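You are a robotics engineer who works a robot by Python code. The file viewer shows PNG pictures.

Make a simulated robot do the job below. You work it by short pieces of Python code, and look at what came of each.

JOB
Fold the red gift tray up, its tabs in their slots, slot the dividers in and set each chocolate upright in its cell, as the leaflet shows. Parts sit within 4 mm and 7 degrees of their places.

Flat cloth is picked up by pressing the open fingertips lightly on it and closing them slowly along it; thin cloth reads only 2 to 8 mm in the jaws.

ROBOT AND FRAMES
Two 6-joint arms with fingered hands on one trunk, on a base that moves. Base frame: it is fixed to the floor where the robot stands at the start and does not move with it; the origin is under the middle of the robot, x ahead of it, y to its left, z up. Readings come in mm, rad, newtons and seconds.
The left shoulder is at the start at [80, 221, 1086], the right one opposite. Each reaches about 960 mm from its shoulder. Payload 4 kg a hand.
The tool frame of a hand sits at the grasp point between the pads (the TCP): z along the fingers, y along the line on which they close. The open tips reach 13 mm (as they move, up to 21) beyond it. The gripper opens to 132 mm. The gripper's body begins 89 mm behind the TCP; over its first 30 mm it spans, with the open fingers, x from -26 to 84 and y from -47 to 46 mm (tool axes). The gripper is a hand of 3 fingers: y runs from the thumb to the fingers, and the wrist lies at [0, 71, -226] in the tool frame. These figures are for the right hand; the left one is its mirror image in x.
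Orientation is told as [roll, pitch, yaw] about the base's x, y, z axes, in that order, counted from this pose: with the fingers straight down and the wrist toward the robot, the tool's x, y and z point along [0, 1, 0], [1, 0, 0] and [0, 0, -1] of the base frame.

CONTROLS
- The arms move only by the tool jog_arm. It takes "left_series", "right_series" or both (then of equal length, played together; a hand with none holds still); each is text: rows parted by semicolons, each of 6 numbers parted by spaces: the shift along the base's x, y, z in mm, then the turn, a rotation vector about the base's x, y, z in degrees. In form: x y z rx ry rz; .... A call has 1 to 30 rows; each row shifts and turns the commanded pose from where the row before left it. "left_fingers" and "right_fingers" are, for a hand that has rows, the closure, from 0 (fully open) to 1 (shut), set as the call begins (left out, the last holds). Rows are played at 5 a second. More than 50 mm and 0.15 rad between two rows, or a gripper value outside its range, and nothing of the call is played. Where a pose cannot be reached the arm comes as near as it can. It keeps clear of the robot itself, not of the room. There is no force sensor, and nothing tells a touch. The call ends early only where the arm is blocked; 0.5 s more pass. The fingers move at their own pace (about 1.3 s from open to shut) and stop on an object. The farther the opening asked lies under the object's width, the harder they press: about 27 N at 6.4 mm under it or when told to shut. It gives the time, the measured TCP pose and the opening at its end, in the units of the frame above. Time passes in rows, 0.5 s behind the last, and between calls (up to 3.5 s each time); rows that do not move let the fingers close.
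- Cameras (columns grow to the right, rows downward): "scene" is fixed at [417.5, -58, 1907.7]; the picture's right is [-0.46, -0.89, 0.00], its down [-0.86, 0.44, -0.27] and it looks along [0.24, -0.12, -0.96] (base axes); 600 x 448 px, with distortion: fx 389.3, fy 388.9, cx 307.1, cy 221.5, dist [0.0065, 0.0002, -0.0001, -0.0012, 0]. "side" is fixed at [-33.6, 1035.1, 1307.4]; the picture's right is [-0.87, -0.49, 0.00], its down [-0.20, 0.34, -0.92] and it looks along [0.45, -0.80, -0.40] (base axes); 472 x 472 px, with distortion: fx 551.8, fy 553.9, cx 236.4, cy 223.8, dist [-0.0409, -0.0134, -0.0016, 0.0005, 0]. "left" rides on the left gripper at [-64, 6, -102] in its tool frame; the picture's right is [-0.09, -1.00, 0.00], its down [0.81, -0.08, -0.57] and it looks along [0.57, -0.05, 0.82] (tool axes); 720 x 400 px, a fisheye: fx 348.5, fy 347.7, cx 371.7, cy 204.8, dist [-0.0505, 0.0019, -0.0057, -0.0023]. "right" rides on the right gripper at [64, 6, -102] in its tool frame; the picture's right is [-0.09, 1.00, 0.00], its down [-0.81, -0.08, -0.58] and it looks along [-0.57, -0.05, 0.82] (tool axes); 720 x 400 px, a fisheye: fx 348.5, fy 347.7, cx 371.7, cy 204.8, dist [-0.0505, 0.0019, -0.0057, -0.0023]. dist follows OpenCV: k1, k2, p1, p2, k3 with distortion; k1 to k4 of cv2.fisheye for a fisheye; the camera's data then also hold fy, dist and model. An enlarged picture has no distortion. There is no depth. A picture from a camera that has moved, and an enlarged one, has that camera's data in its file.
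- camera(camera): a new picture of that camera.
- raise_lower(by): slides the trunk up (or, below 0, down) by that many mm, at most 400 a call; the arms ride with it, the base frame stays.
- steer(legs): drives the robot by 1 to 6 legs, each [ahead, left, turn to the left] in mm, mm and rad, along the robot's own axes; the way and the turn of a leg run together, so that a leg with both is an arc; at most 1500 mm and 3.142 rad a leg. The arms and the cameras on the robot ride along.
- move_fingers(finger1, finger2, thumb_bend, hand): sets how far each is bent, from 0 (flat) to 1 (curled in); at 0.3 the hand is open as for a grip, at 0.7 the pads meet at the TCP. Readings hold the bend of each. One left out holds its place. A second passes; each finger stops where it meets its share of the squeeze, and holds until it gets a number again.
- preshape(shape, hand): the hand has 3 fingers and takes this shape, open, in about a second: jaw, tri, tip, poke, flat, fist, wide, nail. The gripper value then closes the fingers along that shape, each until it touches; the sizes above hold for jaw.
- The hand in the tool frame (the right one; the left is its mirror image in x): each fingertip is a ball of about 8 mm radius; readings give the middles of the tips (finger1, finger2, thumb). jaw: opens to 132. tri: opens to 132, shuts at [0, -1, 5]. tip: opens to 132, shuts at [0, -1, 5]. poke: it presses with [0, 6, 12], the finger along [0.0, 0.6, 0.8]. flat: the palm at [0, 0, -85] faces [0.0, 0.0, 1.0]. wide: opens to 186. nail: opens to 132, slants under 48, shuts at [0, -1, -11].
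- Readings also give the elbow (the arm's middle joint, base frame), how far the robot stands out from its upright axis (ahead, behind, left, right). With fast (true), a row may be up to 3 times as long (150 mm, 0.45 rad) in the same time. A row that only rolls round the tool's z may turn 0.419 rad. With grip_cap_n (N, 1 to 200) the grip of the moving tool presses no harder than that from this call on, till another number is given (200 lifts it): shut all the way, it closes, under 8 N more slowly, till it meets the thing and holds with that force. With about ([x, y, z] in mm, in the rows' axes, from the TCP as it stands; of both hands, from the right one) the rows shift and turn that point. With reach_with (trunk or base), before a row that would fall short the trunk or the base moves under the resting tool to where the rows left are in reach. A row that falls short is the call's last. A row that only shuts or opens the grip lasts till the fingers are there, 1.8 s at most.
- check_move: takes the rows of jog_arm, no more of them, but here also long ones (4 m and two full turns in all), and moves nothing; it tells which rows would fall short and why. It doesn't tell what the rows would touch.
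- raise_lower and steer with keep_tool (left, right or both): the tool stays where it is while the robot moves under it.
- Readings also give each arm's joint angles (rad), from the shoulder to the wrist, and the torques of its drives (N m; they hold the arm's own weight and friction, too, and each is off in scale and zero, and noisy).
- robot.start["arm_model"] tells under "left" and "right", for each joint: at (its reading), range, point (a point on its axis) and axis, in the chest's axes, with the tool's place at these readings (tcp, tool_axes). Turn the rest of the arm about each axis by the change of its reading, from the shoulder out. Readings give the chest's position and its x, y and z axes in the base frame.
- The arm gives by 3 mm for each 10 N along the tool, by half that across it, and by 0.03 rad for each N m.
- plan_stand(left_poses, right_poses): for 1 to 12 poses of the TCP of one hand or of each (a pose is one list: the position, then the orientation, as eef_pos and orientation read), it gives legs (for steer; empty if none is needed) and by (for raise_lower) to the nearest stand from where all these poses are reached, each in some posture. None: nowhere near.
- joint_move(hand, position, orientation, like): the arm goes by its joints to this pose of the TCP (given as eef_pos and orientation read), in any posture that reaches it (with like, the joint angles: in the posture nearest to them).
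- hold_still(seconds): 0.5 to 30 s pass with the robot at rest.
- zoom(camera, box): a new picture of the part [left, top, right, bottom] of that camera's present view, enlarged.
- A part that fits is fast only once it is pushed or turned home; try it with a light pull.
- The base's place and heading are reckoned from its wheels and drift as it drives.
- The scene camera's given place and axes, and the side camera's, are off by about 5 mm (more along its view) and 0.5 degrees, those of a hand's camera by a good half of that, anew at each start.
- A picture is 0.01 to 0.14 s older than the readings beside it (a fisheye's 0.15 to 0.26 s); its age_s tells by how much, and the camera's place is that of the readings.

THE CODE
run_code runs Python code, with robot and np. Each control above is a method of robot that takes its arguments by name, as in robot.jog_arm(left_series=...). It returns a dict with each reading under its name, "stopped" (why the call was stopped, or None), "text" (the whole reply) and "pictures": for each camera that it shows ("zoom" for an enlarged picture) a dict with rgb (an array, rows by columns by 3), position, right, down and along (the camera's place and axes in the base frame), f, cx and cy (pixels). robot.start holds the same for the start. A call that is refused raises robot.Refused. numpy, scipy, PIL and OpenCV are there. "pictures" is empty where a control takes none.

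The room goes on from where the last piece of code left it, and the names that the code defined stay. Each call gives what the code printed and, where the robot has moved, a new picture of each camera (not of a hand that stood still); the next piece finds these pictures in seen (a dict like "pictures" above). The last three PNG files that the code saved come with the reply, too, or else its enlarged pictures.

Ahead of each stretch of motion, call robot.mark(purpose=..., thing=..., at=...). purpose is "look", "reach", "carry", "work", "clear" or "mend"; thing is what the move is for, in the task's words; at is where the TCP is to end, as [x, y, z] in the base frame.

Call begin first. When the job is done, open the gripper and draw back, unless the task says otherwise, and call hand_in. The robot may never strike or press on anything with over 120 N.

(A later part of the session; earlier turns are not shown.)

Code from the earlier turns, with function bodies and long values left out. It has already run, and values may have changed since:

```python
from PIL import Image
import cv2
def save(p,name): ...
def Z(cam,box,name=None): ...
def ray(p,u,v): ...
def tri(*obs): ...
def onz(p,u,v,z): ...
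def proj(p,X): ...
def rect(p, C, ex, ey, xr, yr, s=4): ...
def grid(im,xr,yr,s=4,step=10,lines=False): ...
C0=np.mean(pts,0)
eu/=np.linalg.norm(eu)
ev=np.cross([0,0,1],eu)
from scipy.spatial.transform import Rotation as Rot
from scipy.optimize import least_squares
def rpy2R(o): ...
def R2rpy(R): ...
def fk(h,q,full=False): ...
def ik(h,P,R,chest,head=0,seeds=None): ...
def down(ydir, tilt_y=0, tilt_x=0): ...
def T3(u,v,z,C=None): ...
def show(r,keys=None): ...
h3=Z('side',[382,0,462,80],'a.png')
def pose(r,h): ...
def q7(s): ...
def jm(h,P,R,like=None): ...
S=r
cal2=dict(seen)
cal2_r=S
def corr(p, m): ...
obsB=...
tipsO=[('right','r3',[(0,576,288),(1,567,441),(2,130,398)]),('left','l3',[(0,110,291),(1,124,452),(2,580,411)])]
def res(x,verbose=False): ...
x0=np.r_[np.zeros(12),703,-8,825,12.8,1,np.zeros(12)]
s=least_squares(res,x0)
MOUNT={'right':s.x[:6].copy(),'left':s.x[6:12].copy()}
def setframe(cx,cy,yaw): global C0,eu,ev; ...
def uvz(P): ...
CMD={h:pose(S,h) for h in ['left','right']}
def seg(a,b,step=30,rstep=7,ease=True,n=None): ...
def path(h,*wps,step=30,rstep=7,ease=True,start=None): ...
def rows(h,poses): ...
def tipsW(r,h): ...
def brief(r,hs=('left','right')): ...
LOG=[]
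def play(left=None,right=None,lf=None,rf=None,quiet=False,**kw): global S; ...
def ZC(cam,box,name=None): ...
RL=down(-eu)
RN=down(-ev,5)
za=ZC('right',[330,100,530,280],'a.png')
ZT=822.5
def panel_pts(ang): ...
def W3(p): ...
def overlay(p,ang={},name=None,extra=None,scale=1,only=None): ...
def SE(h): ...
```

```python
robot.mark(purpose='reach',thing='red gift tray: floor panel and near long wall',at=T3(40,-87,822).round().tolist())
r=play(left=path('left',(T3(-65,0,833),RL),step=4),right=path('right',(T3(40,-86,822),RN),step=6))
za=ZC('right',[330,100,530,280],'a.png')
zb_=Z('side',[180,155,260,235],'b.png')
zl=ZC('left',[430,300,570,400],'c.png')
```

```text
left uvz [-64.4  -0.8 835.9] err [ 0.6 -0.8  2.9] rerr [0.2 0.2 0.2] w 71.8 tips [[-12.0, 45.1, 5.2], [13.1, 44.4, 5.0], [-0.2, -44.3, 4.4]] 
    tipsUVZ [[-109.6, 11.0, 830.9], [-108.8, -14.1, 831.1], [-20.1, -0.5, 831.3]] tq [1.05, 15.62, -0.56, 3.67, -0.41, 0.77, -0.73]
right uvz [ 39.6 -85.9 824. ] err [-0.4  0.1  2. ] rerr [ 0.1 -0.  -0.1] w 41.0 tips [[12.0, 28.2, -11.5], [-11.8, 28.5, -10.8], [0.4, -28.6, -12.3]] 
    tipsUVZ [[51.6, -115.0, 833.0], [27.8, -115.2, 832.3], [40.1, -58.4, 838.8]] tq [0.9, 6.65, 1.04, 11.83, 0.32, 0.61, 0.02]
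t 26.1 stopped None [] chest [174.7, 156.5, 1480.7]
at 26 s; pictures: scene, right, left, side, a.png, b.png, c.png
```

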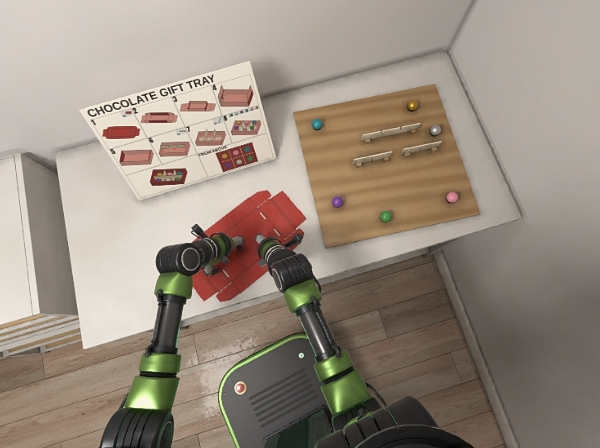

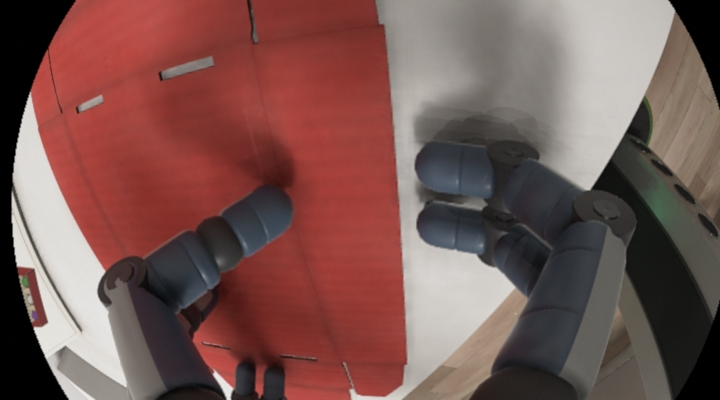

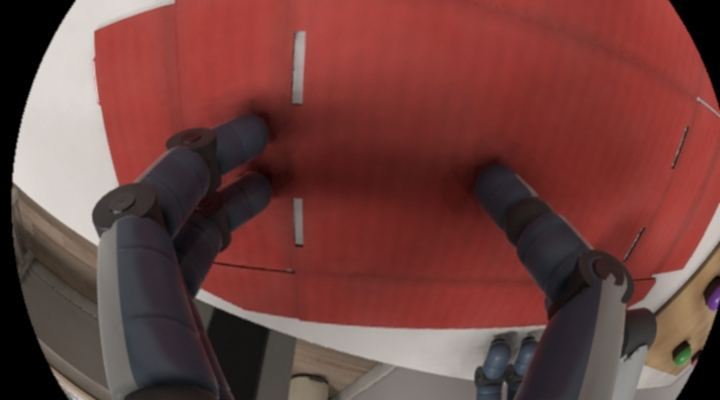

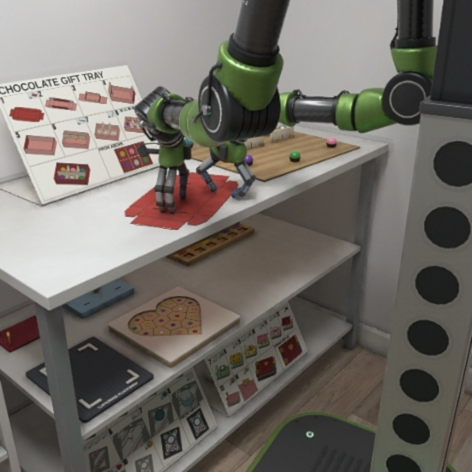

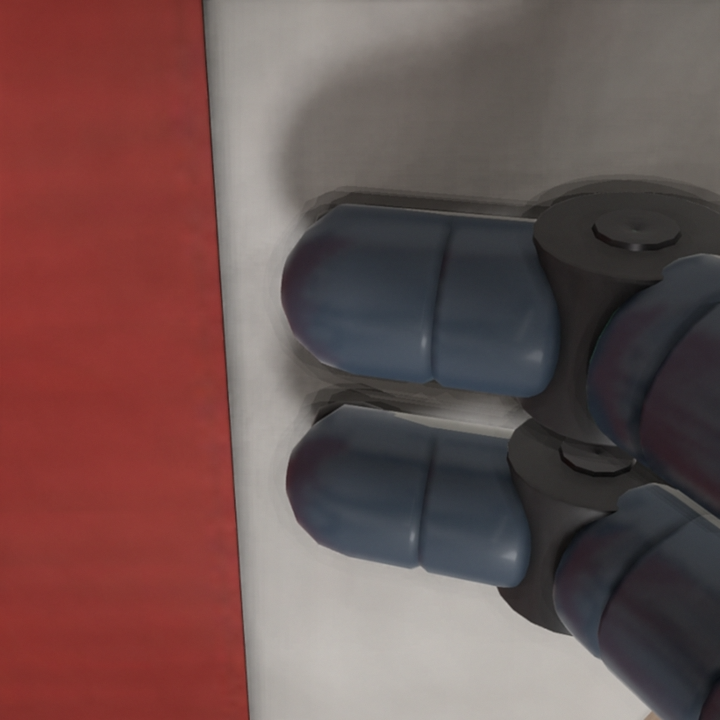

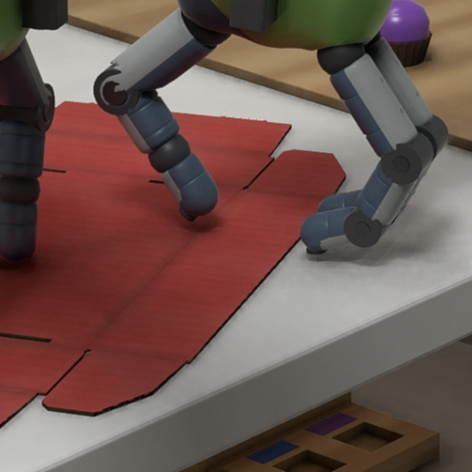

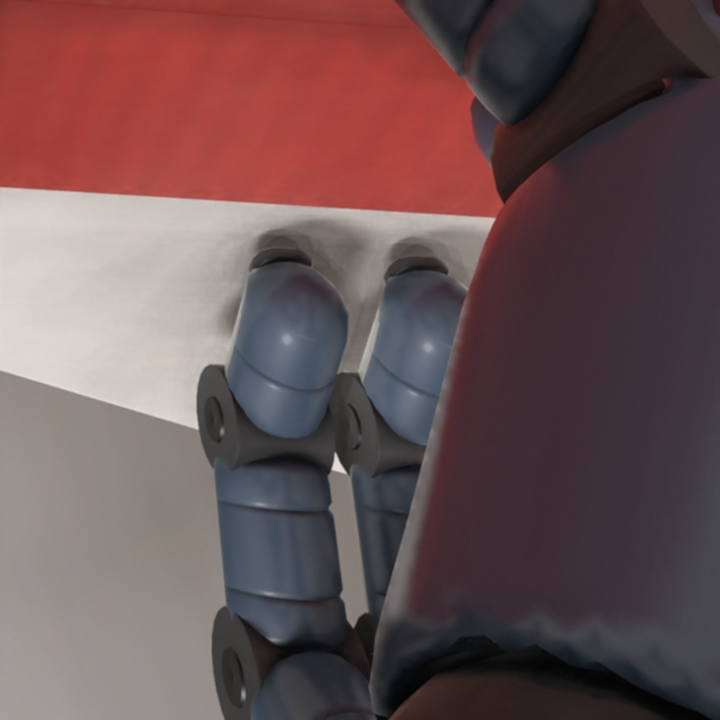

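```python
robot.mark(purpose='work',thing='red gift tray: near long wall',at=T3(40,-76,819.5).round().tolist())
r=play(right=path('right',(T3(40,-85,819.3),RN),(T3(40,-76,819.3),RN),step=2.5,ease=False))
brief(r,['left'])
za=ZC('right',[330,100,530,280],'a.png')
zb_=Z('side',[205,170,265,230],'b.png')
zl=ZC('left',[450,300,550,380],'c.png')
```

```text
right uvz [ 37.6 -76.  821.2] err [-2.4  0.   1.9] rerr [ 0.   0.1 -0.1] w 41.0 tips [[11.8, 28.6, -9.9], [-12.1, 29.3, -9.8], [0.4, -28.6, -12.3]] 
    tipsUVZ [[49.3, -105.4, 828.6], [25.4, -106.0, 828.5], [38.1, -48.5, 835.9]] tq [0.12, 8.76, 1.16, 11.11, 0.41, 1.04, 0.05]
t 27.9 stopped None [] chest [174.5, 156.5, 1480.6]
left uvz [-64.7  -0.7 836. ] err [ 0.3 -0.7  3. ] rerr [ 0.5 -0.   0.4] w 72.1 tips [[-12.1, 44.4, 4.8], [12.3, 45.2, 4.4], [-0.4, -45.8, 3.6]] 
    tipsUVZ [[-109.2, 11.1, 831.6], [-109.8, -13.3, 831.9], [-18.9, 0.0, 832.0]] tq [0.56, 14.04, -0.29, 3.7, -0.05, 0.45, -0.4]
t 27.9 stopped None [] chest [174.5, 156.5, 1480.6]
at 28 s; pictures: scene, right, side, a.png, b.png, c.png
```

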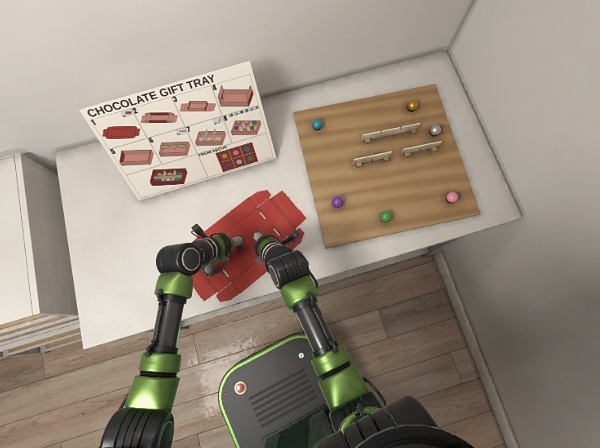

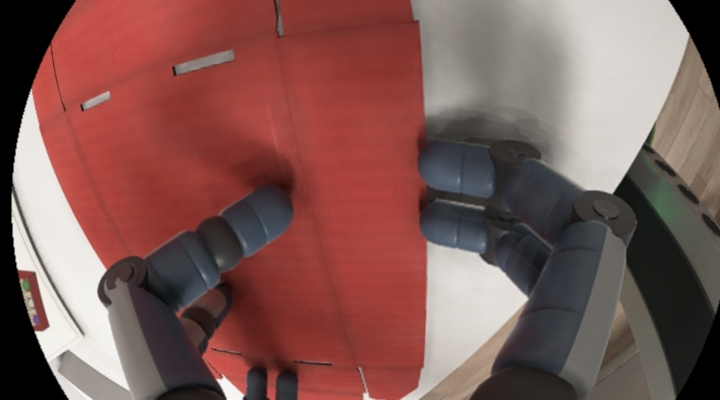

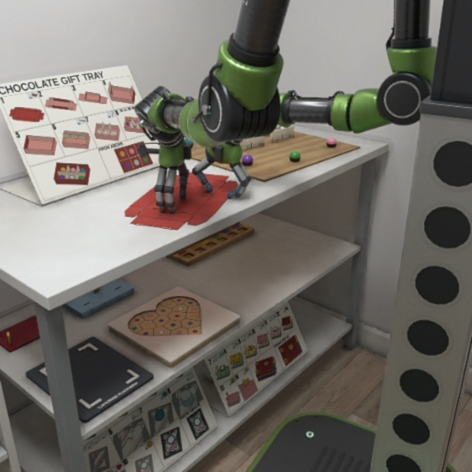

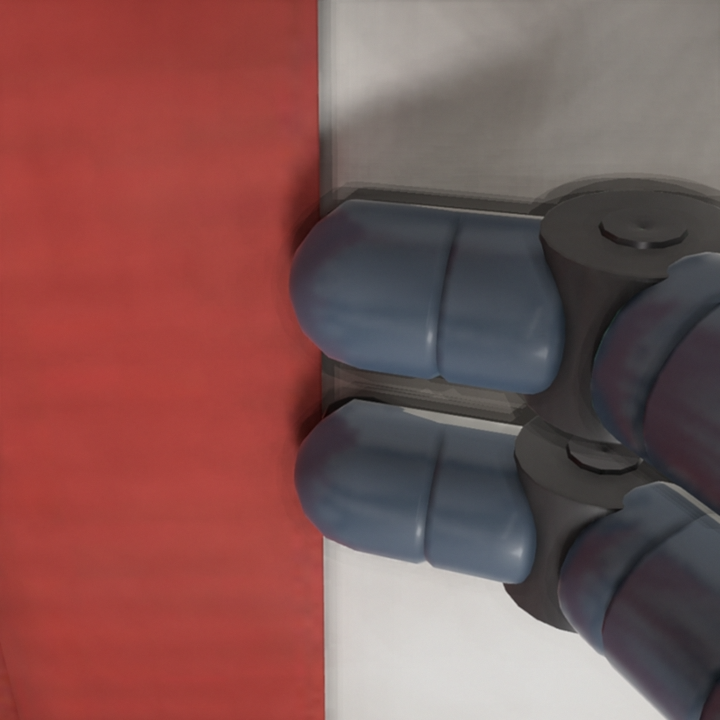

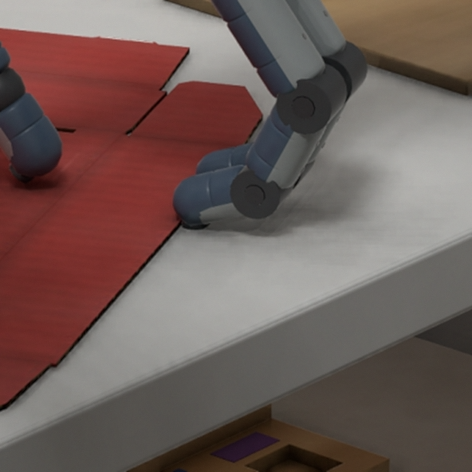

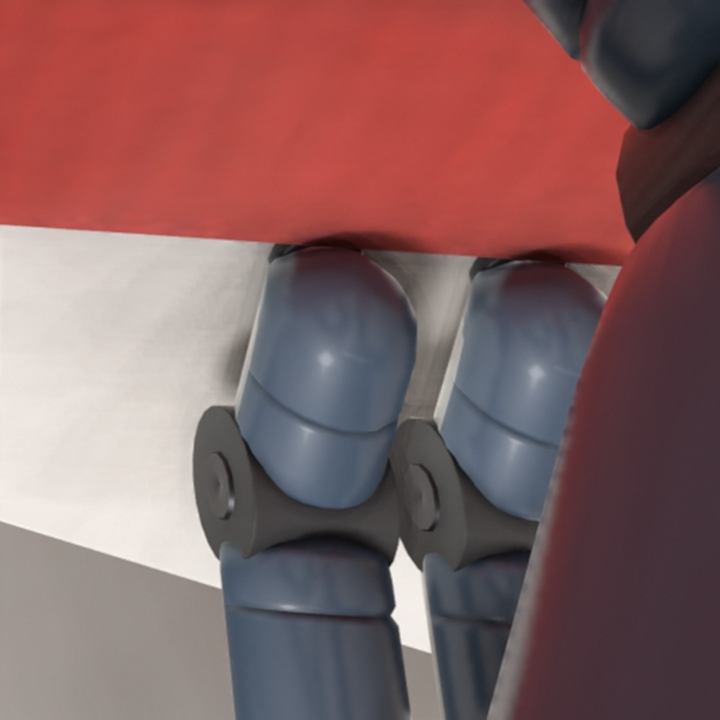

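```python
robot.mark(purpose='work',thing='red gift tray: near long wall',at=T3(40,-71,838).round().tolist())
ps=[(T3(40,-75,819.3),RN)]+[(T3(40,-75+42*(1-np.cos(t)),819.3+42*np.sin(t)),RN) for t in np.radians([3,7,12,18,25])]
r=play(right=ps)
brief(r,['left'])
za=ZC('right',[330,100,530,280],'a.png')
zb_=Z('side',[190,160,265,235],'b.png')
zl=ZC('left',[430,300,570,400],'c.png')
```

```text
right uvz [ 38.6 -70.7 837.4] err [-1.4  0.4  0.4] rerr [ 0.2 -0.1 -0.1] w 40.6 tips [[12.2, 26.9, -10.5], [-11.7, 27.9, -11.4], [0.4, -28.6, -12.3]] 
    tipsUVZ [[50.7, -98.4, 845.4], [26.8, -99.5, 846.3], [39.1, -43.3, 852.2]] tq [0.32, 7.22, 1.16, 12.28, 0.18, 0.71, 0.1]
t 29.7 stopped None [] chest [177.3, 157.1, 1479.8]
left uvz [-63.    1.  835.4] err [2.  1.  2.4] rerr [0.6 0.  0.3] w 71.6 tips [[-12.1, 44.4, 4.8], [12.3, 45.2, 4.4], [-0.4, -45.8, 3.6]] 
    tipsUVZ [[-107.5, 12.9, 831.1], [-108.1, -11.5, 831.4], [-17.2, 1.6, 831.3]] tq [-0.18, 14.0, -0.43, 3.65, 0.1, 0.04, -0.19]
t 29.7 stopped None [] chest [177.3, 157.1, 1479.8]
at 30 s; pictures: scene, right, side, a.png, b.png, c.png
```

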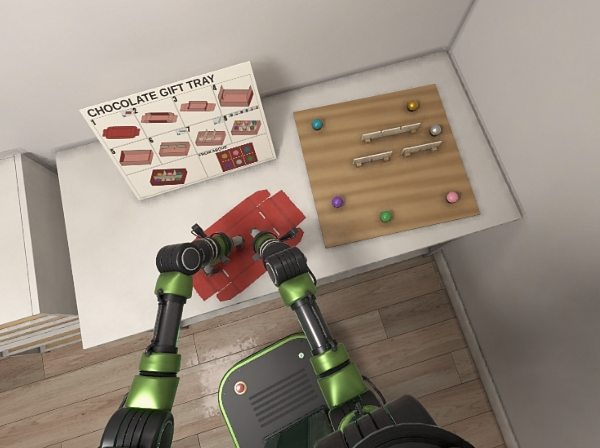

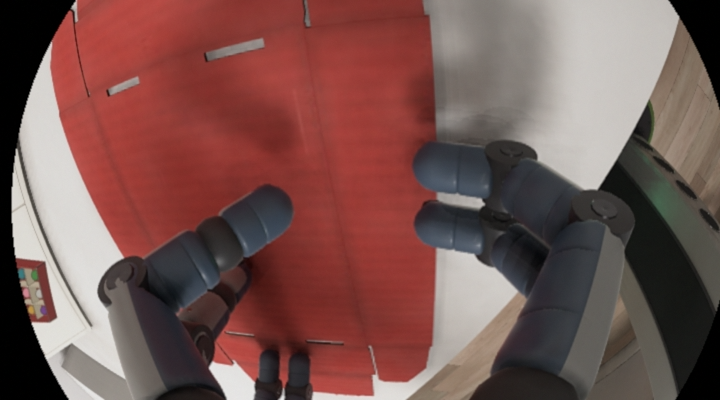

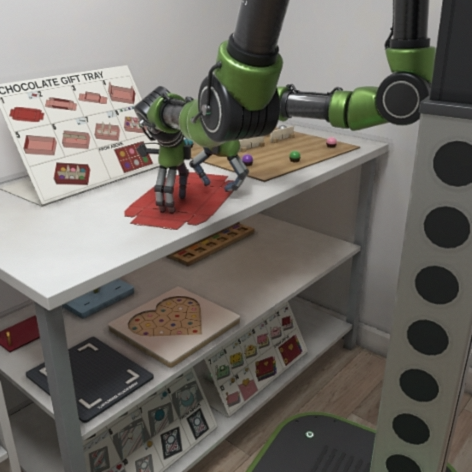

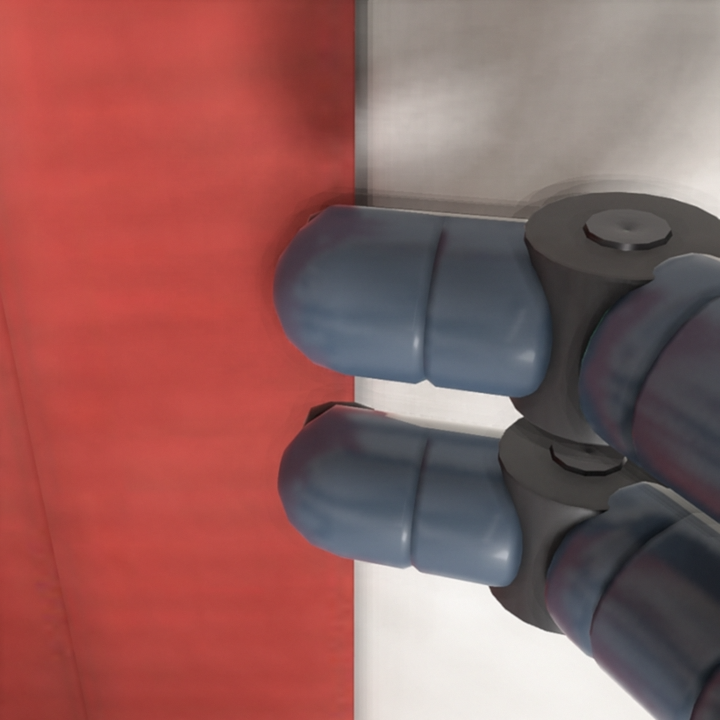

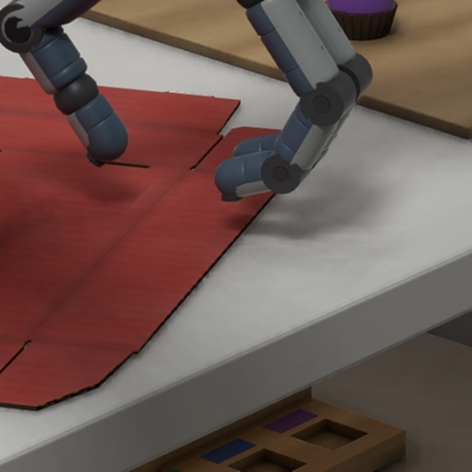

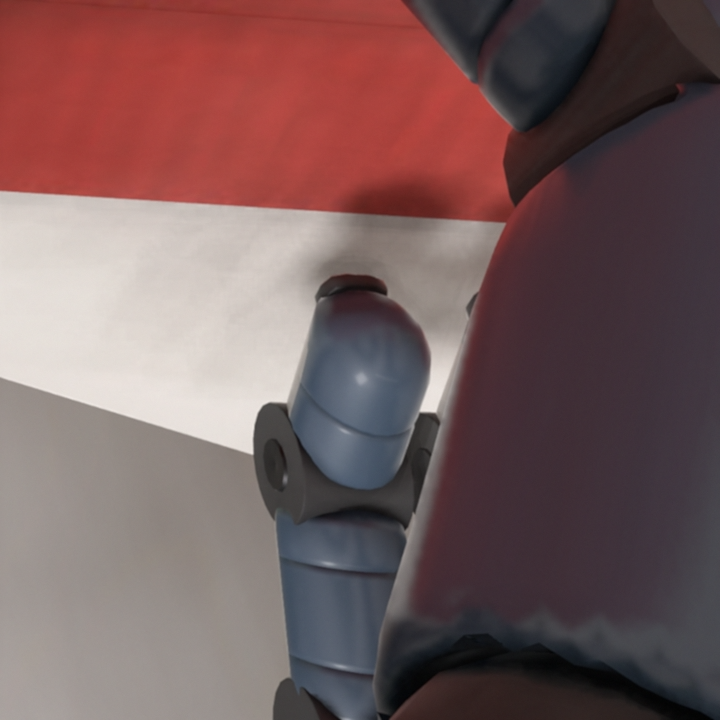

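```python
cal3={'r':S}
cal3['r1']=Z('right',[70,0,450,150],'a.png')
cal3['r2']=Z('right',[200,300,450,400],'b.png')
cal3['l1']=Z('left',[80,0,330,280],'c.png')
```

```text
at 30 s; pictures: a.png, b.png, c.png
```

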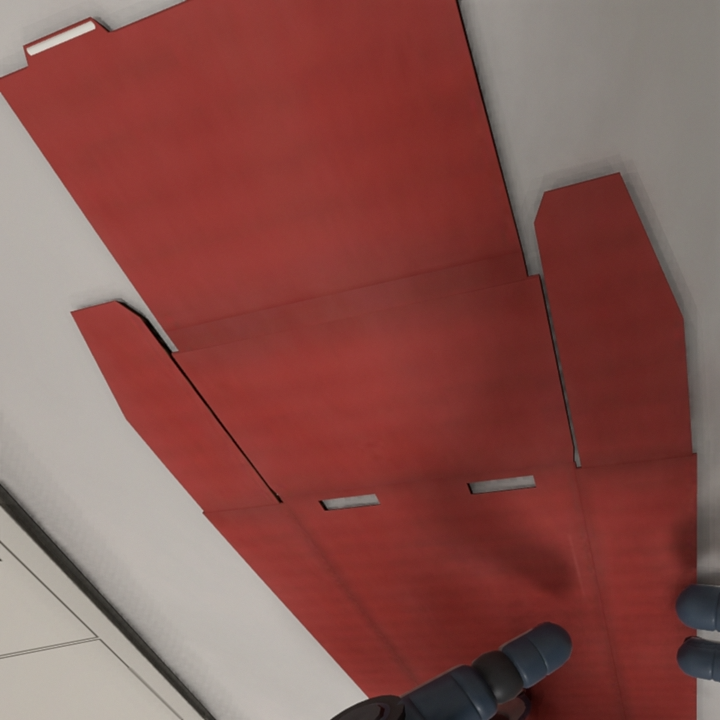

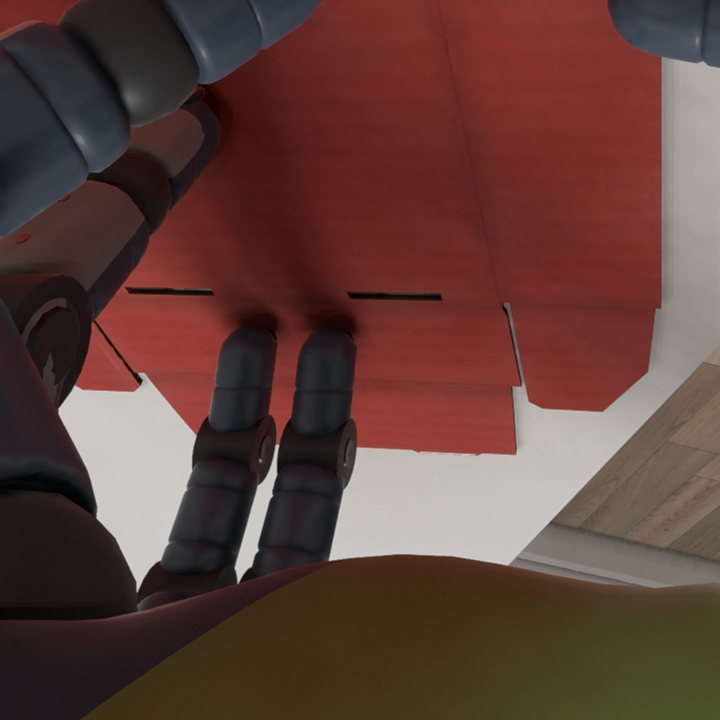

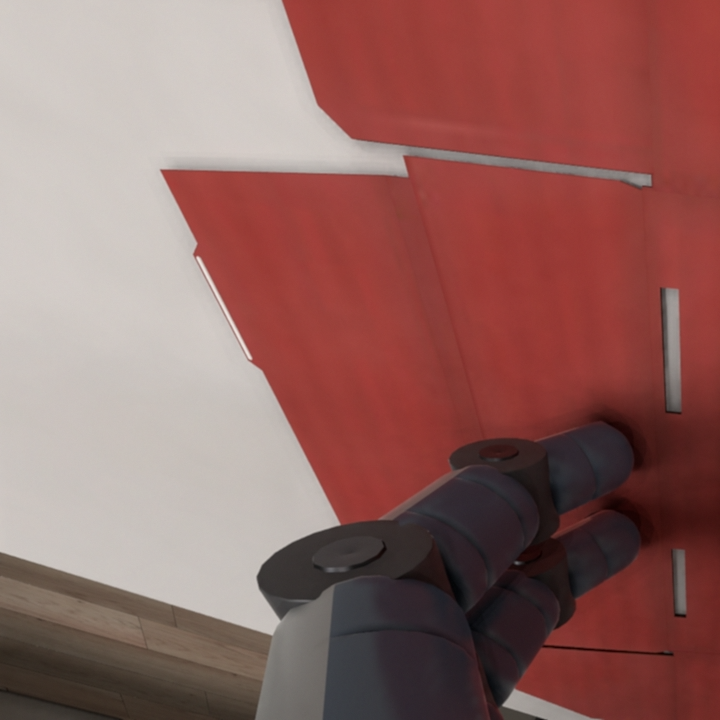

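```python
cal3['l2']=Z('left',[600,80,720,300],'a.png')
cal3['l3']=Z('left',[465,325,535,395],'b.png')
p=Z('side',[215,165,255,205]); Image.fromarray(cv2.resize(p['rgb'],None,fx=2,fy=2,interpolation=cv2.INTER_CUBIC)).save('c.png'); cal3['s']=p
```

```text
at 30 s; pictures: a.png, b.png, c.png
```

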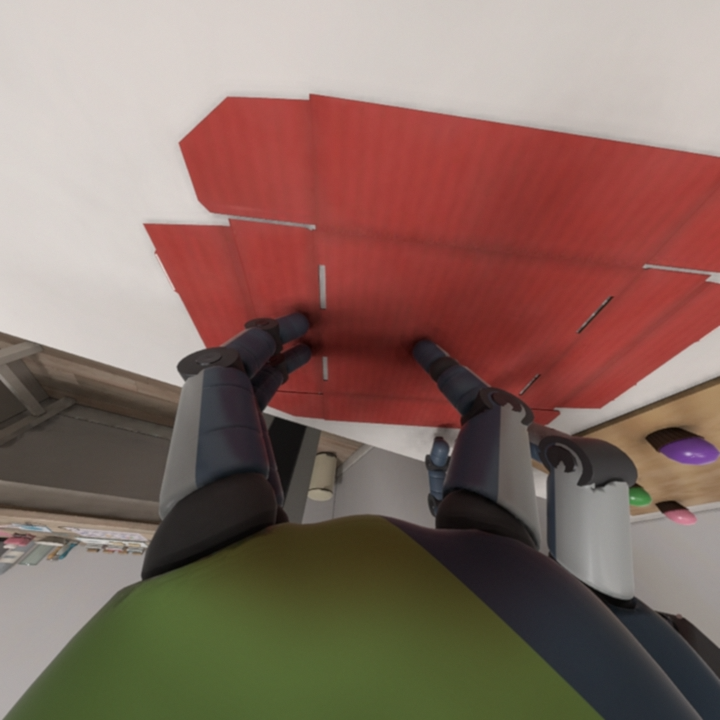

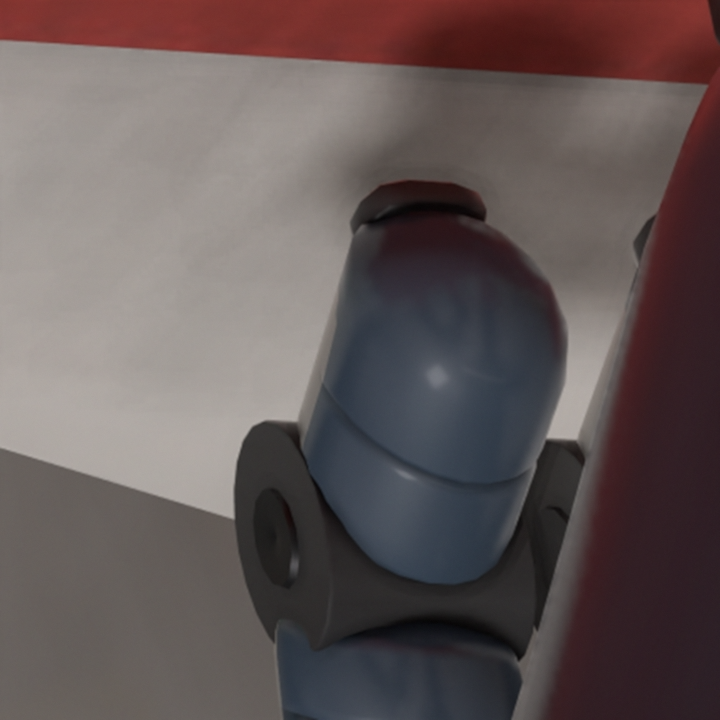

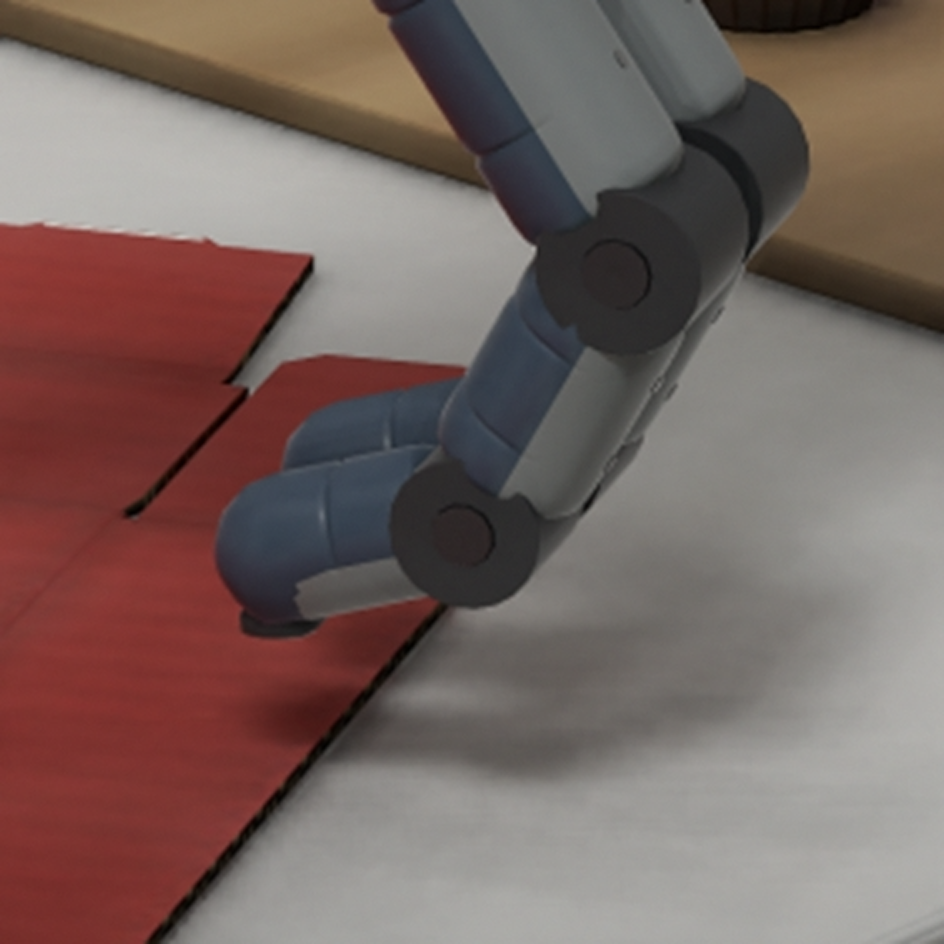

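```python
obs3=[('right','r1',[(137.5,61.6,172,352),(137.5,-61.6,539,275),(149.5,85.2,71,311),(149.5,-85.2,620,173),(93.3,102.4,203,513),(93.3,-102.4,696,453),(91,45,322,506),(91,19.5,378,499),(91,-19.5,470,488),(91,-45,535,482)]),
('right','r2',[(-93.3,-102.4,661,308),(-137.5,-61.6,521,386),(-182,-55.6,516,454),(-149.5,-85.2,603,411),(-91,-19.5,349,295),(-91,-45,441,297),(-91,45,127,291),(-91,19.5,213,292)]),
('left','l1',[(-182,55.6,160,169),(-137.5,61.6,403,155),(-91,45,670,289),(-91,19.5,674,413),(-91,-19.5,678,549),(-91,-45,681,616)]),
('left','l2',[(-93.3,102.4,310,94),(-149.5,85.2,179,144),(-182,55.6,144,224),(-91,45,322,265),(-91,19.5,323,308),(91,45,610,297),(91,19.5,581,333),(91,-19.5,538,375),(182,-55.6,599,408),(137.5,61.6,712,275)])]
sets=[(cal2,cal2_r,obsB),(cal3,cal3['r'],obs3)]
def res2(x,verbose=False):
    m={'right':x[:6],'left':x[6:12]}; cz,sc_=x[12:14]; out=[]
    for i,(cal,rr,ob) in enumerate(sets):
        y=x[14+15*i:29+15*i]; cx,cy,yaw=y[:3]; hp={'right':y[3:9],'left':y[9:15]}
        a=np.radians(yaw); e2_=np.array([np.cos(a),np.sin(a),0]); e1_=np.array([np.sin(a),-np.cos(a),0])
        def toh(X,h):
            P,R=pose(rr,h); return P+Rot.from_rotvec(hp[h][3:],degrees=True).apply(X-P)+hp[h][:3]
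        def fromh(X,h):
            P,R=pose(rr,h); return P+Rot.from_rotvec(-hp[h][3:],degrees=True).apply(X-P-hp[h][:3])
        for h,k,L in ob:
            L=np.array(L,float); X=np.array([cx,cy,cz])+sc_*(L[:,:1]*e1_+L[:,1:2]*e2_)
            d=proj(corr(cal[k],m[h]),toh(X,h))-L[:,2:]; out+=list(d.ravel()/1.2)
            if verbose: print(i,k,np.abs(d).max(0))
        for h in m: out+=list(hp[h]/np.array([.6,.6,.6,.15,.15,.15]))
        if i==1:
            d=proj(corr(cal['l3'],m['left']),toh(fromh(tipsW(rr,'right')[1],'right'),'left'))[0]-[455,328]; out+=list(d/8)
            if verbose: print('cross',d,'left tip height over blank',fromh(tipsW(rr,'left'),'left')[:,2]-cz,'right',fromh(tipsW(rr,'right'),'right')[:,2]-cz)
    for h,k,L in tipsO:
        P,R=pose(cal2_r,h); L=np.array(L,float)
        X=np.array([P+R@np.array(cal2_r[h+'_fingertips'][int(i)]) for i in L[:,0]])
        d=proj(corr(cal2[k],m[h]),X)-L[:,1:]; out+=list(d.ravel()/6)
        if verbose: print(k,d.ravel())
    for h in m: out+=list(m[h]/np.array([2.5,2.5,3,.3,.3,.3]))
    return np.array(out)
x0=np.r_[MOUNT['right'],MOUNT['left'],822.5,1.0147,697.7,-.7,12.44,np.zeros(12),697.7,-.7,12.44,np.zeros(12)]
s=least_squares(res2,x0); res2(s.x,True); print(s.x[:12],s.x[12:14].tolist(),'\n',s.x[14:29],'\n',s.x[29:]); print('sd',np.sqrt(np.diag(np.linalg.inv(s.jac.T@s.jac)))[:17])
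```

```text
0 r1 [0.94 2.32]
0 r2 [0.61 1.45]
0 l1 [2.24 0.84]
0 l2 [1.27 0.76]
1 r1 [1.21 1.33]
1 r2 [0.47 1.26]
1 l1 [1.32 0.66]
1 l2 [3.18 1.38]
cross [-6.31 -3.44] left tip height over blank [7.18 7.54 7.49] right [22.64 23.53 29.51]
r3 [-0.72 -6.54  5.82 -5.41 -2.72  4.12]
l3 [-2.74 -1.22 -9.76  1.8   9.22  6.47]
[ 4.27  0.97 -3.72 -0.16 -0.1   0.07 -2.17  1.98  3.49 -0.35  0.23 -0.11] [822.8831919526567, 1.0093783915525079] 
 [697.24  -0.52  12.44  -0.07  -0.1   -0.65   0.    -0.05  -0.02   0.07   0.1   -0.18   0.03  -0.06   0.02] 
 [700.72   1.22  12.97   0.11  -0.02  -0.15  -0.04   0.04   0.09  -0.11   0.02   0.99   0.02  -0.    -0.1 ]
sd [0.5  0.44 0.7  0.11 0.15 0.17 0.49 0.47 0.82 0.15 0.14 0.17 0.65 0.   0.64 0.58 0.2 ]
at 30 s; pictures: none, as the robot has not moved
```

```python
MOUNT={'right':s.x[:6].copy(),'left':s.x[6:12].copy()}
crop=h3['rgb'][270:370,80:190]
im=cv2.resize(crop,None,fx=8,fy=8,interpolation=cv2.INTER_CUBIC)
im=np.clip((im/255.)**0.7*255*1.1,0,255).astype(np.uint8)
Image.fromarray(im).save('a.png')
o,d=ray(h3,135,335); print(d*100, 'mm/px',np.linalg.norm(np.array([264,-233,1160])-o)/h3['f']*(d@h3['along'])/8)
p=Z('side',[190,165,220,195]); im=cv2.resize(p['rgb'],None,fx=2,fy=2,interpolation=cv2.INTER_CUBIC); Image.fromarray(np.clip((im/255.)**0.7*255*1.1,0,255).astype(np.uint8)).save('b.png')
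```

```text
[ 22.64 -96.81 -10.77] mm/px 0.04756889355299439
at 30 s; pictures: a.png, b.png
```

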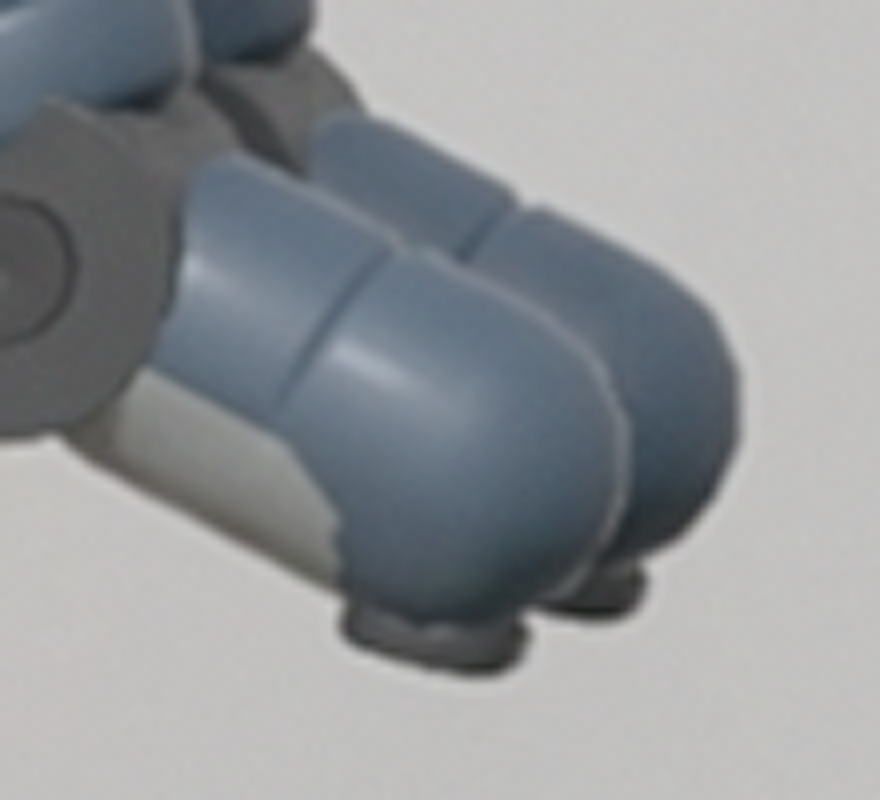

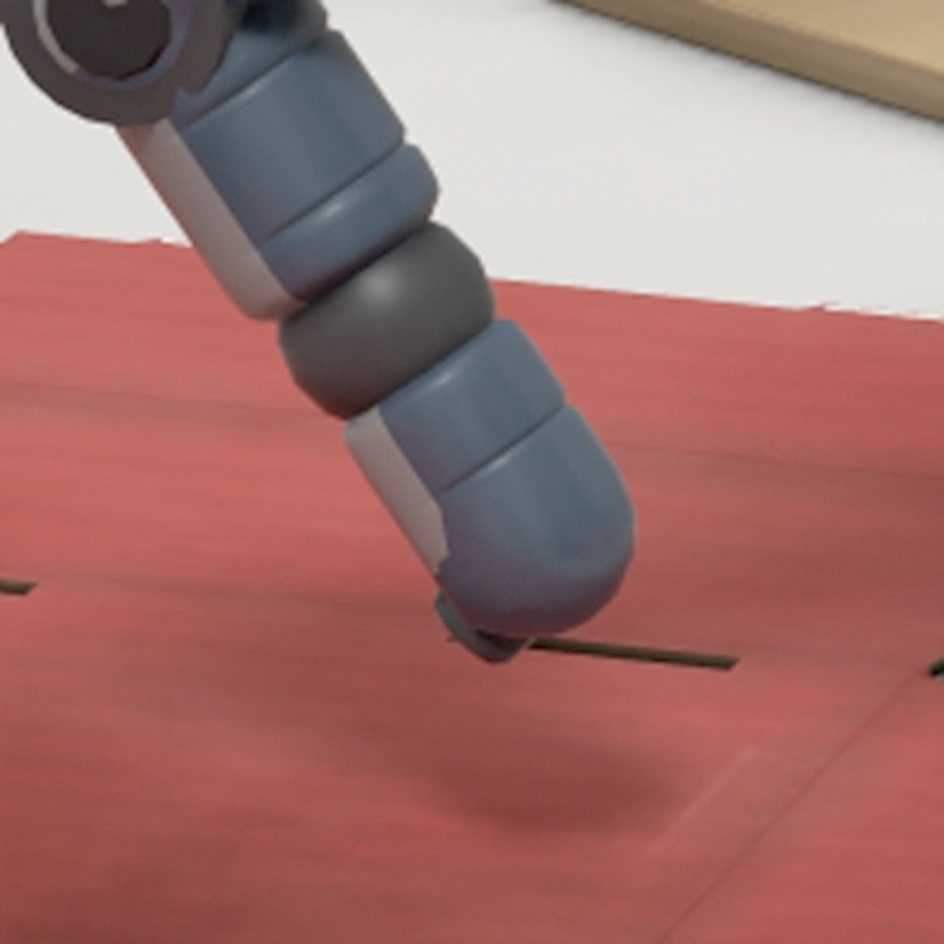

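```python
ZT=822.7; ZTAB=820.7
E=[onz(corr(cal2['r2'],MOUNT['right']),*p,ZTAB) for p in [(720,325),(478,720)]]+[onz(corr(cal2['l3'],MOUNT['left']),*p,ZTAB) for p in [(175,483),(720,697)]]+[onz(corr(cal3['l1'],MOUNT['left']),*p,ZTAB) for p in [(0,552),(268,636)]]+[onz(corr(cal2['l2'],MOUNT['left']),*p,ZTAB) for p in [(0,614),(135,669)]]
E=np.array(E); k=np.polyfit(E[:,1],E[:,0],1); print(E,k.tolist(),E[:,0]-np.polyval(k,E[:,1]),np.degrees(np.arctan(k[0])))
EDGE=k
nT=np.array([1,-k[0],0]);nT/=np.linalg.norm(nT); tT=np.cross([0,0,1],nT); yawT=np.degrees(np.arctan2(nT[1],nT[0]))
def edgept(y): return np.array([np.polyval(EDGE,y),y,0])
setframe(700.2,1.0,12.97)
Cend=edgept(125)+50*nT; yawend=yawT+90; print(Cend,yawend)
def fr(c,yaw):
    a=np.radians(yaw); return np.array([c[0],c[1],0]),np.array([np.sin(a),-np.cos(a),0]),np.array([np.cos(a),np.sin(a),0])
def hd(a): a=np.radians(a); return np.array([np.cos(a),np.sin(a),0])
chest=np.array(S['chest position'])
c,u_,v_=fr(Cend,yawend); Zv=np.array([0,0,1.])
for n,h,P,R in [('R start','right',T3(35,0,833),down(-hd(24))),('R end','right',c+35*u_+833*Zv,down(-hd(24+yawend-12.97))),('R hold','right',c+50*u_-15*v_+833*Zv,down(-v_)),
  ('L under','left',c-78*u_+70*v_+810*Zv,down(v_,22)),('L over','left',c-78*u_+25*v_+845*Zv,down(v_,0)),('L hold','left',c+50*u_+15*v_+833*Zv,down(v_,0)),('R under','right',c-78*u_-70*v_+810*Zv,down(-v_,22)),('R ears','right',c-130*u_+850*Zv,down(-v_)),('L ears far','left',c+130*u_+850*Zv,down(v_)),('R ears far','right',c+130*u_+850*Zv,down(-v_))]:
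    print(n,P.round(),[s_ for s_ in ik(h,P,R,chest,-0.007) if s_[4]<0])
```

```text
[[ 556.16   80.57  820.7 ]
 [ 595.14  282.77  820.7 ]
 [ 550.25   49.64  820.7 ]
 [ 503.93 -190.04  820.7 ]
 [ 594.17  277.12  820.7 ]
 [ 579.95  210.89  820.7 ]
 [ 585.81  231.08  820.7 ]
 [ 578.79  198.22  820.7 ]] [0.19275374863549874, 540.5517773231687] [ 0.08  0.09  0.13  0.01  0.21 -1.26  0.71  0.03] 10.910170706500281
[613.74 115.54   0.  ] 79.08982929349972
R start [708. -33. 833.] [array([-0.01,  0.03,  1.51,  0.33, -0.91,  2.61])]
R end [648. 109. 833.] [array([-0.26,  0.08,  1.45,  0.69, -1.38,  1.74])]
R hold [660.  91. 833.] [array([-0.22,  0.06,  1.47,  0.66, -1.29,  1.87])]
L under [550. 199. 810.] [array([-0.09, -0.11,  1.46,  1.07, -1.55,  1.33])]
L over [542. 155. 845.] [array([-0.47, -0.12,  1.7 ,  0.68, -1.4 ,  1.8 ])]
L hold [666. 121. 833.] [array([-0.41,  0.23,  1.25,  0.7 , -1.36,  1.69])]
R under [524.  62. 810.] [array([ 0.08, -0.32,  1.64,  1.11, -1.37,  1.4 ])]
R ears [486. 140. 850.] [array([-0.56, -0.33,  1.9 ,  0.55, -1.12,  2.19])]
L ears far [741.  91. 850.] [array([-0.4 ,  0.5 ,  0.91,  0.71, -1.3 ,  1.63])]
R ears far [741.  91. 850.] [array([-0.19,  0.29,  1.23,  0.67, -1.29,  1.83])]
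at 30 s; pictures: none, as the robot has not moved
```

```python
cE,uE,vE=fr(Cend,yawend)
TIPN=np.array([0,28.3,-11.1])
def tcp_for(tipW,R,off=TIPN): return np.array(tipW)-R@off
RLh=down(vE,27)
Lhover=tcp_for(cE-78*uE+122*vE+865*Zv,RLh)
RR=down(-hd(24))
robot.mark(purpose='reach',thing='red gift tray blank',at=T3(35,0,833).round().tolist())
lp=path('left',(T3(-68,0,862),RL,15),(Lhover,RLh,30))
rp=path('right',(T3(40,-66,866),RN,14),(T3(35,0,858),RR,22),(T3(35,0,839),RR,10),(T3(35,0,833),RR,3))
print(len(lp),len(rp))
r=play(left=lp[:3],right=rp[:3],quiet=True) if False else None
r=play(left=lp,right=rp,lf=0.7,rf=0.0)
```

```text
12 13
left uvz [-246.9  -95.6  865.5] err [-0.4 -2.9 -2.5] rerr [-0.1  0.  -0.1] w 39.4 tips [[-11.9, 26.5, -10.6], [11.7, 26.6, -10.5], [-0.5, -28.0, -12.0]] 
    tipsUVZ [[-268.0, -73.2, 862.9], [-277.6, -94.8, 862.7], [-228.9, -103.1, 888.9]] tq [0.14, 8.23, -0.12, 7.08, 0.54, -0.19, -0.11]
right uvz [ 32.9  -1.1 834.9] err [-2.1 -1.1  1.9] rerr [ 0.1  0.2 -0.2] w 131.6 tips [[11.6, 74.1, 5.4], [-11.6, 73.9, 4.9], [0.3, -75.4, 3.5]] 
    tipsUVZ [[58.2, -71.7, 829.6], [35.4, -75.9, 830.2], [19.0, 73.0, 831.2]] tq [0.43, 11.93, 1.15, 10.69, 0.33, 0.46, 0.1]
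t 33.6 stopped None [] chest [176.4, 158.1, 1479.4]
at 34 s; pictures: scene, right, left, side
```

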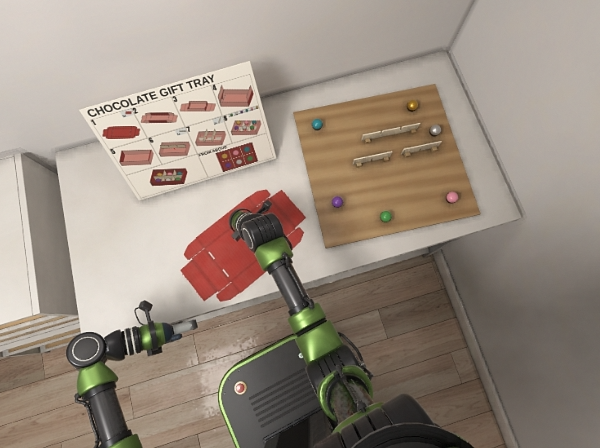

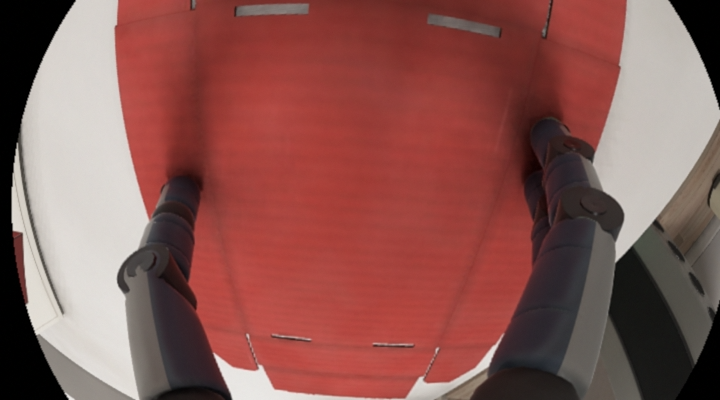

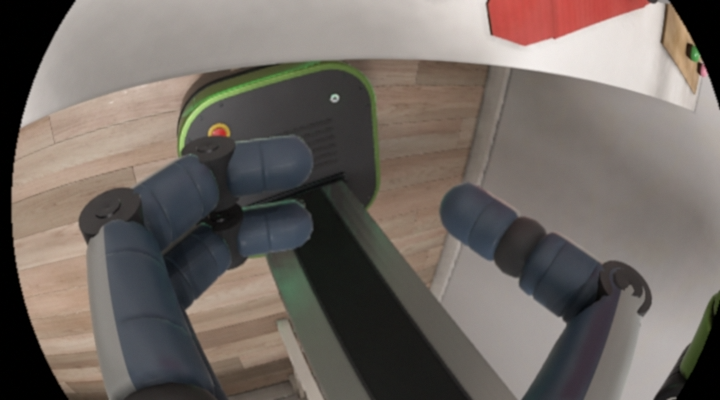

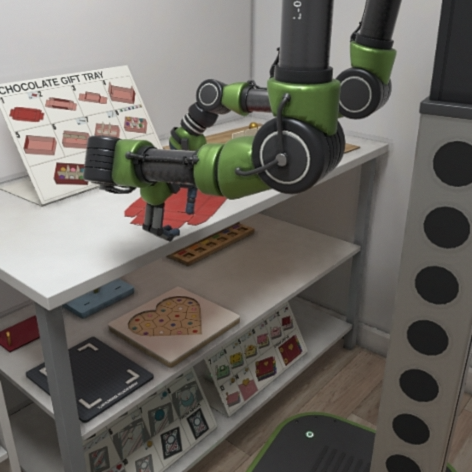

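```python
def dragpath(h,c0,yaw0,c1,yaw1,n,dz=0):
    P,R=CMD[h]; c0=np.array([c0[0],c0[1],0.]); c1=np.array([c1[0],c1[1],0.]); out=[]
    t=np.arange(1,n+1)/n; t=0.4*t+0.6*(3*t**2-2*t**3)
    for k_ in t:
        Q=Rot.from_euler('z',(yaw1-yaw0)*k_,degrees=True).as_matrix()
        out.append((c0+(c1-c0)*k_+Q@(P-c0)+dz*Zv,Q@R))
    return out
ps=dragpath('right',C0,12.97,cE,yawend,14,-0.7)
robot.mark(purpose='carry',thing='red gift tray blank',at=ps[-1][0].round().tolist())
r=play(right=ps,quiet=True)
setframe(cE[0],cE[1],yawend); brief(r)
def wide(cam): 
    p=Z(cam,[20,0,700,400]); return corr(p,MOUNT[cam])
pl=corr(robot.camera(camera='left')['pictures']['left'],MOUNT['left']); pr=corr(r['pictures']['right'],MOUNT['right'])
overlay(pl,{},'a.png',scale=1.6); overlay(pr,{},'b.png',scale=1.6);
```

```text
left uvz [-80.8  91.1 865.5] err [-2.8 -0.6 -2.5] rerr [-0.1  0.  -0.1] w 39.4 tips [[-11.9, 26.5, -10.6], [11.7, 26.6, -10.5], [-0.5, -28.0, -12.0]] 
    tipsUVZ [[-68.9, 119.5, 862.9], [-92.5, 119.6, 862.7], [-80.4, 71.6, 888.9]] tq [0.2, 7.92, -0.22, 6.94, 0.56, -0.23, -0.1]
right uvz [ 35.    1.4 834.7] err [0.  1.4 2.4] rerr [-0.2  0.1  0.2] w 132.1 tips [[11.6, 74.1, 5.4], [-11.3, 74.0, 5.4], [0.5, -75.1, 5.2]] 
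    tipsUVZ [[60.8, -69.0, 829.6], [38.3, -73.4, 829.6], [20.9, 75.2, 829.2]] tq [0.63, 13.46, 0.97, 10.01, 0.79, 0.04, 0.06]
t 37.0 stopped None [] chest [176.5, 158.3, 1479.4]
Traceback (most recent call last):
  File "code30", line 15, in <module>
    pl=corr(robot.camera(camera='left')['pictures']['left'],MOUNT['left']); pr=corr(r['pictures']['right'],MOUNT['right'])
                                                                                    ~~~~~~~~~~~~~^^^^^^^^^
KeyError: 'right'
at 37 s; pictures: scene, right, side
```

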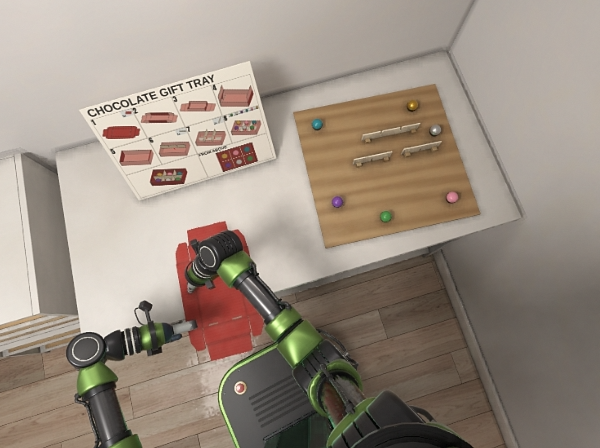

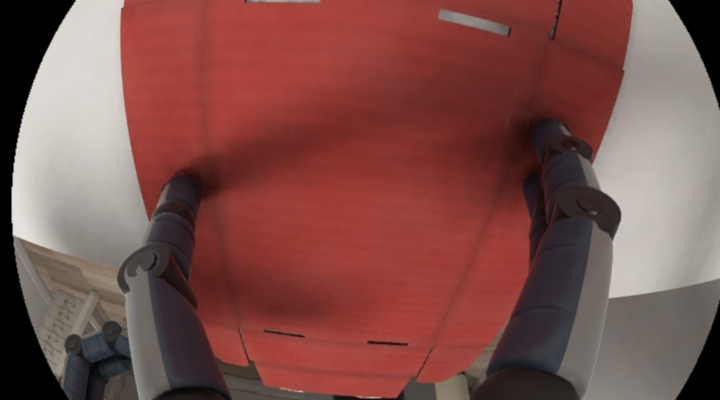

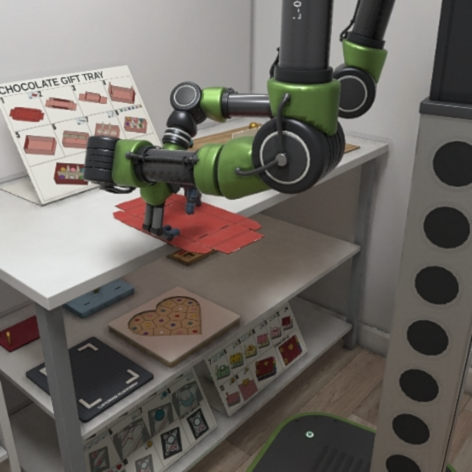

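```python
def CAM(h): return corr(robot.camera(camera=h)['pictures'][h],MOUNT[h])
pa=ZC('right',[100,0,640,400]); pb=ZC('left',[200,0,640,300])
Image.fromarray(pa['rgb']).save('a.png'); Image.fromarray(pb['rgb']).save('b.png')
pc=Z('side',[105,180,275,270],'c.png')
```

```text
at 37 s; pictures: a.png, b.png, c.png
```

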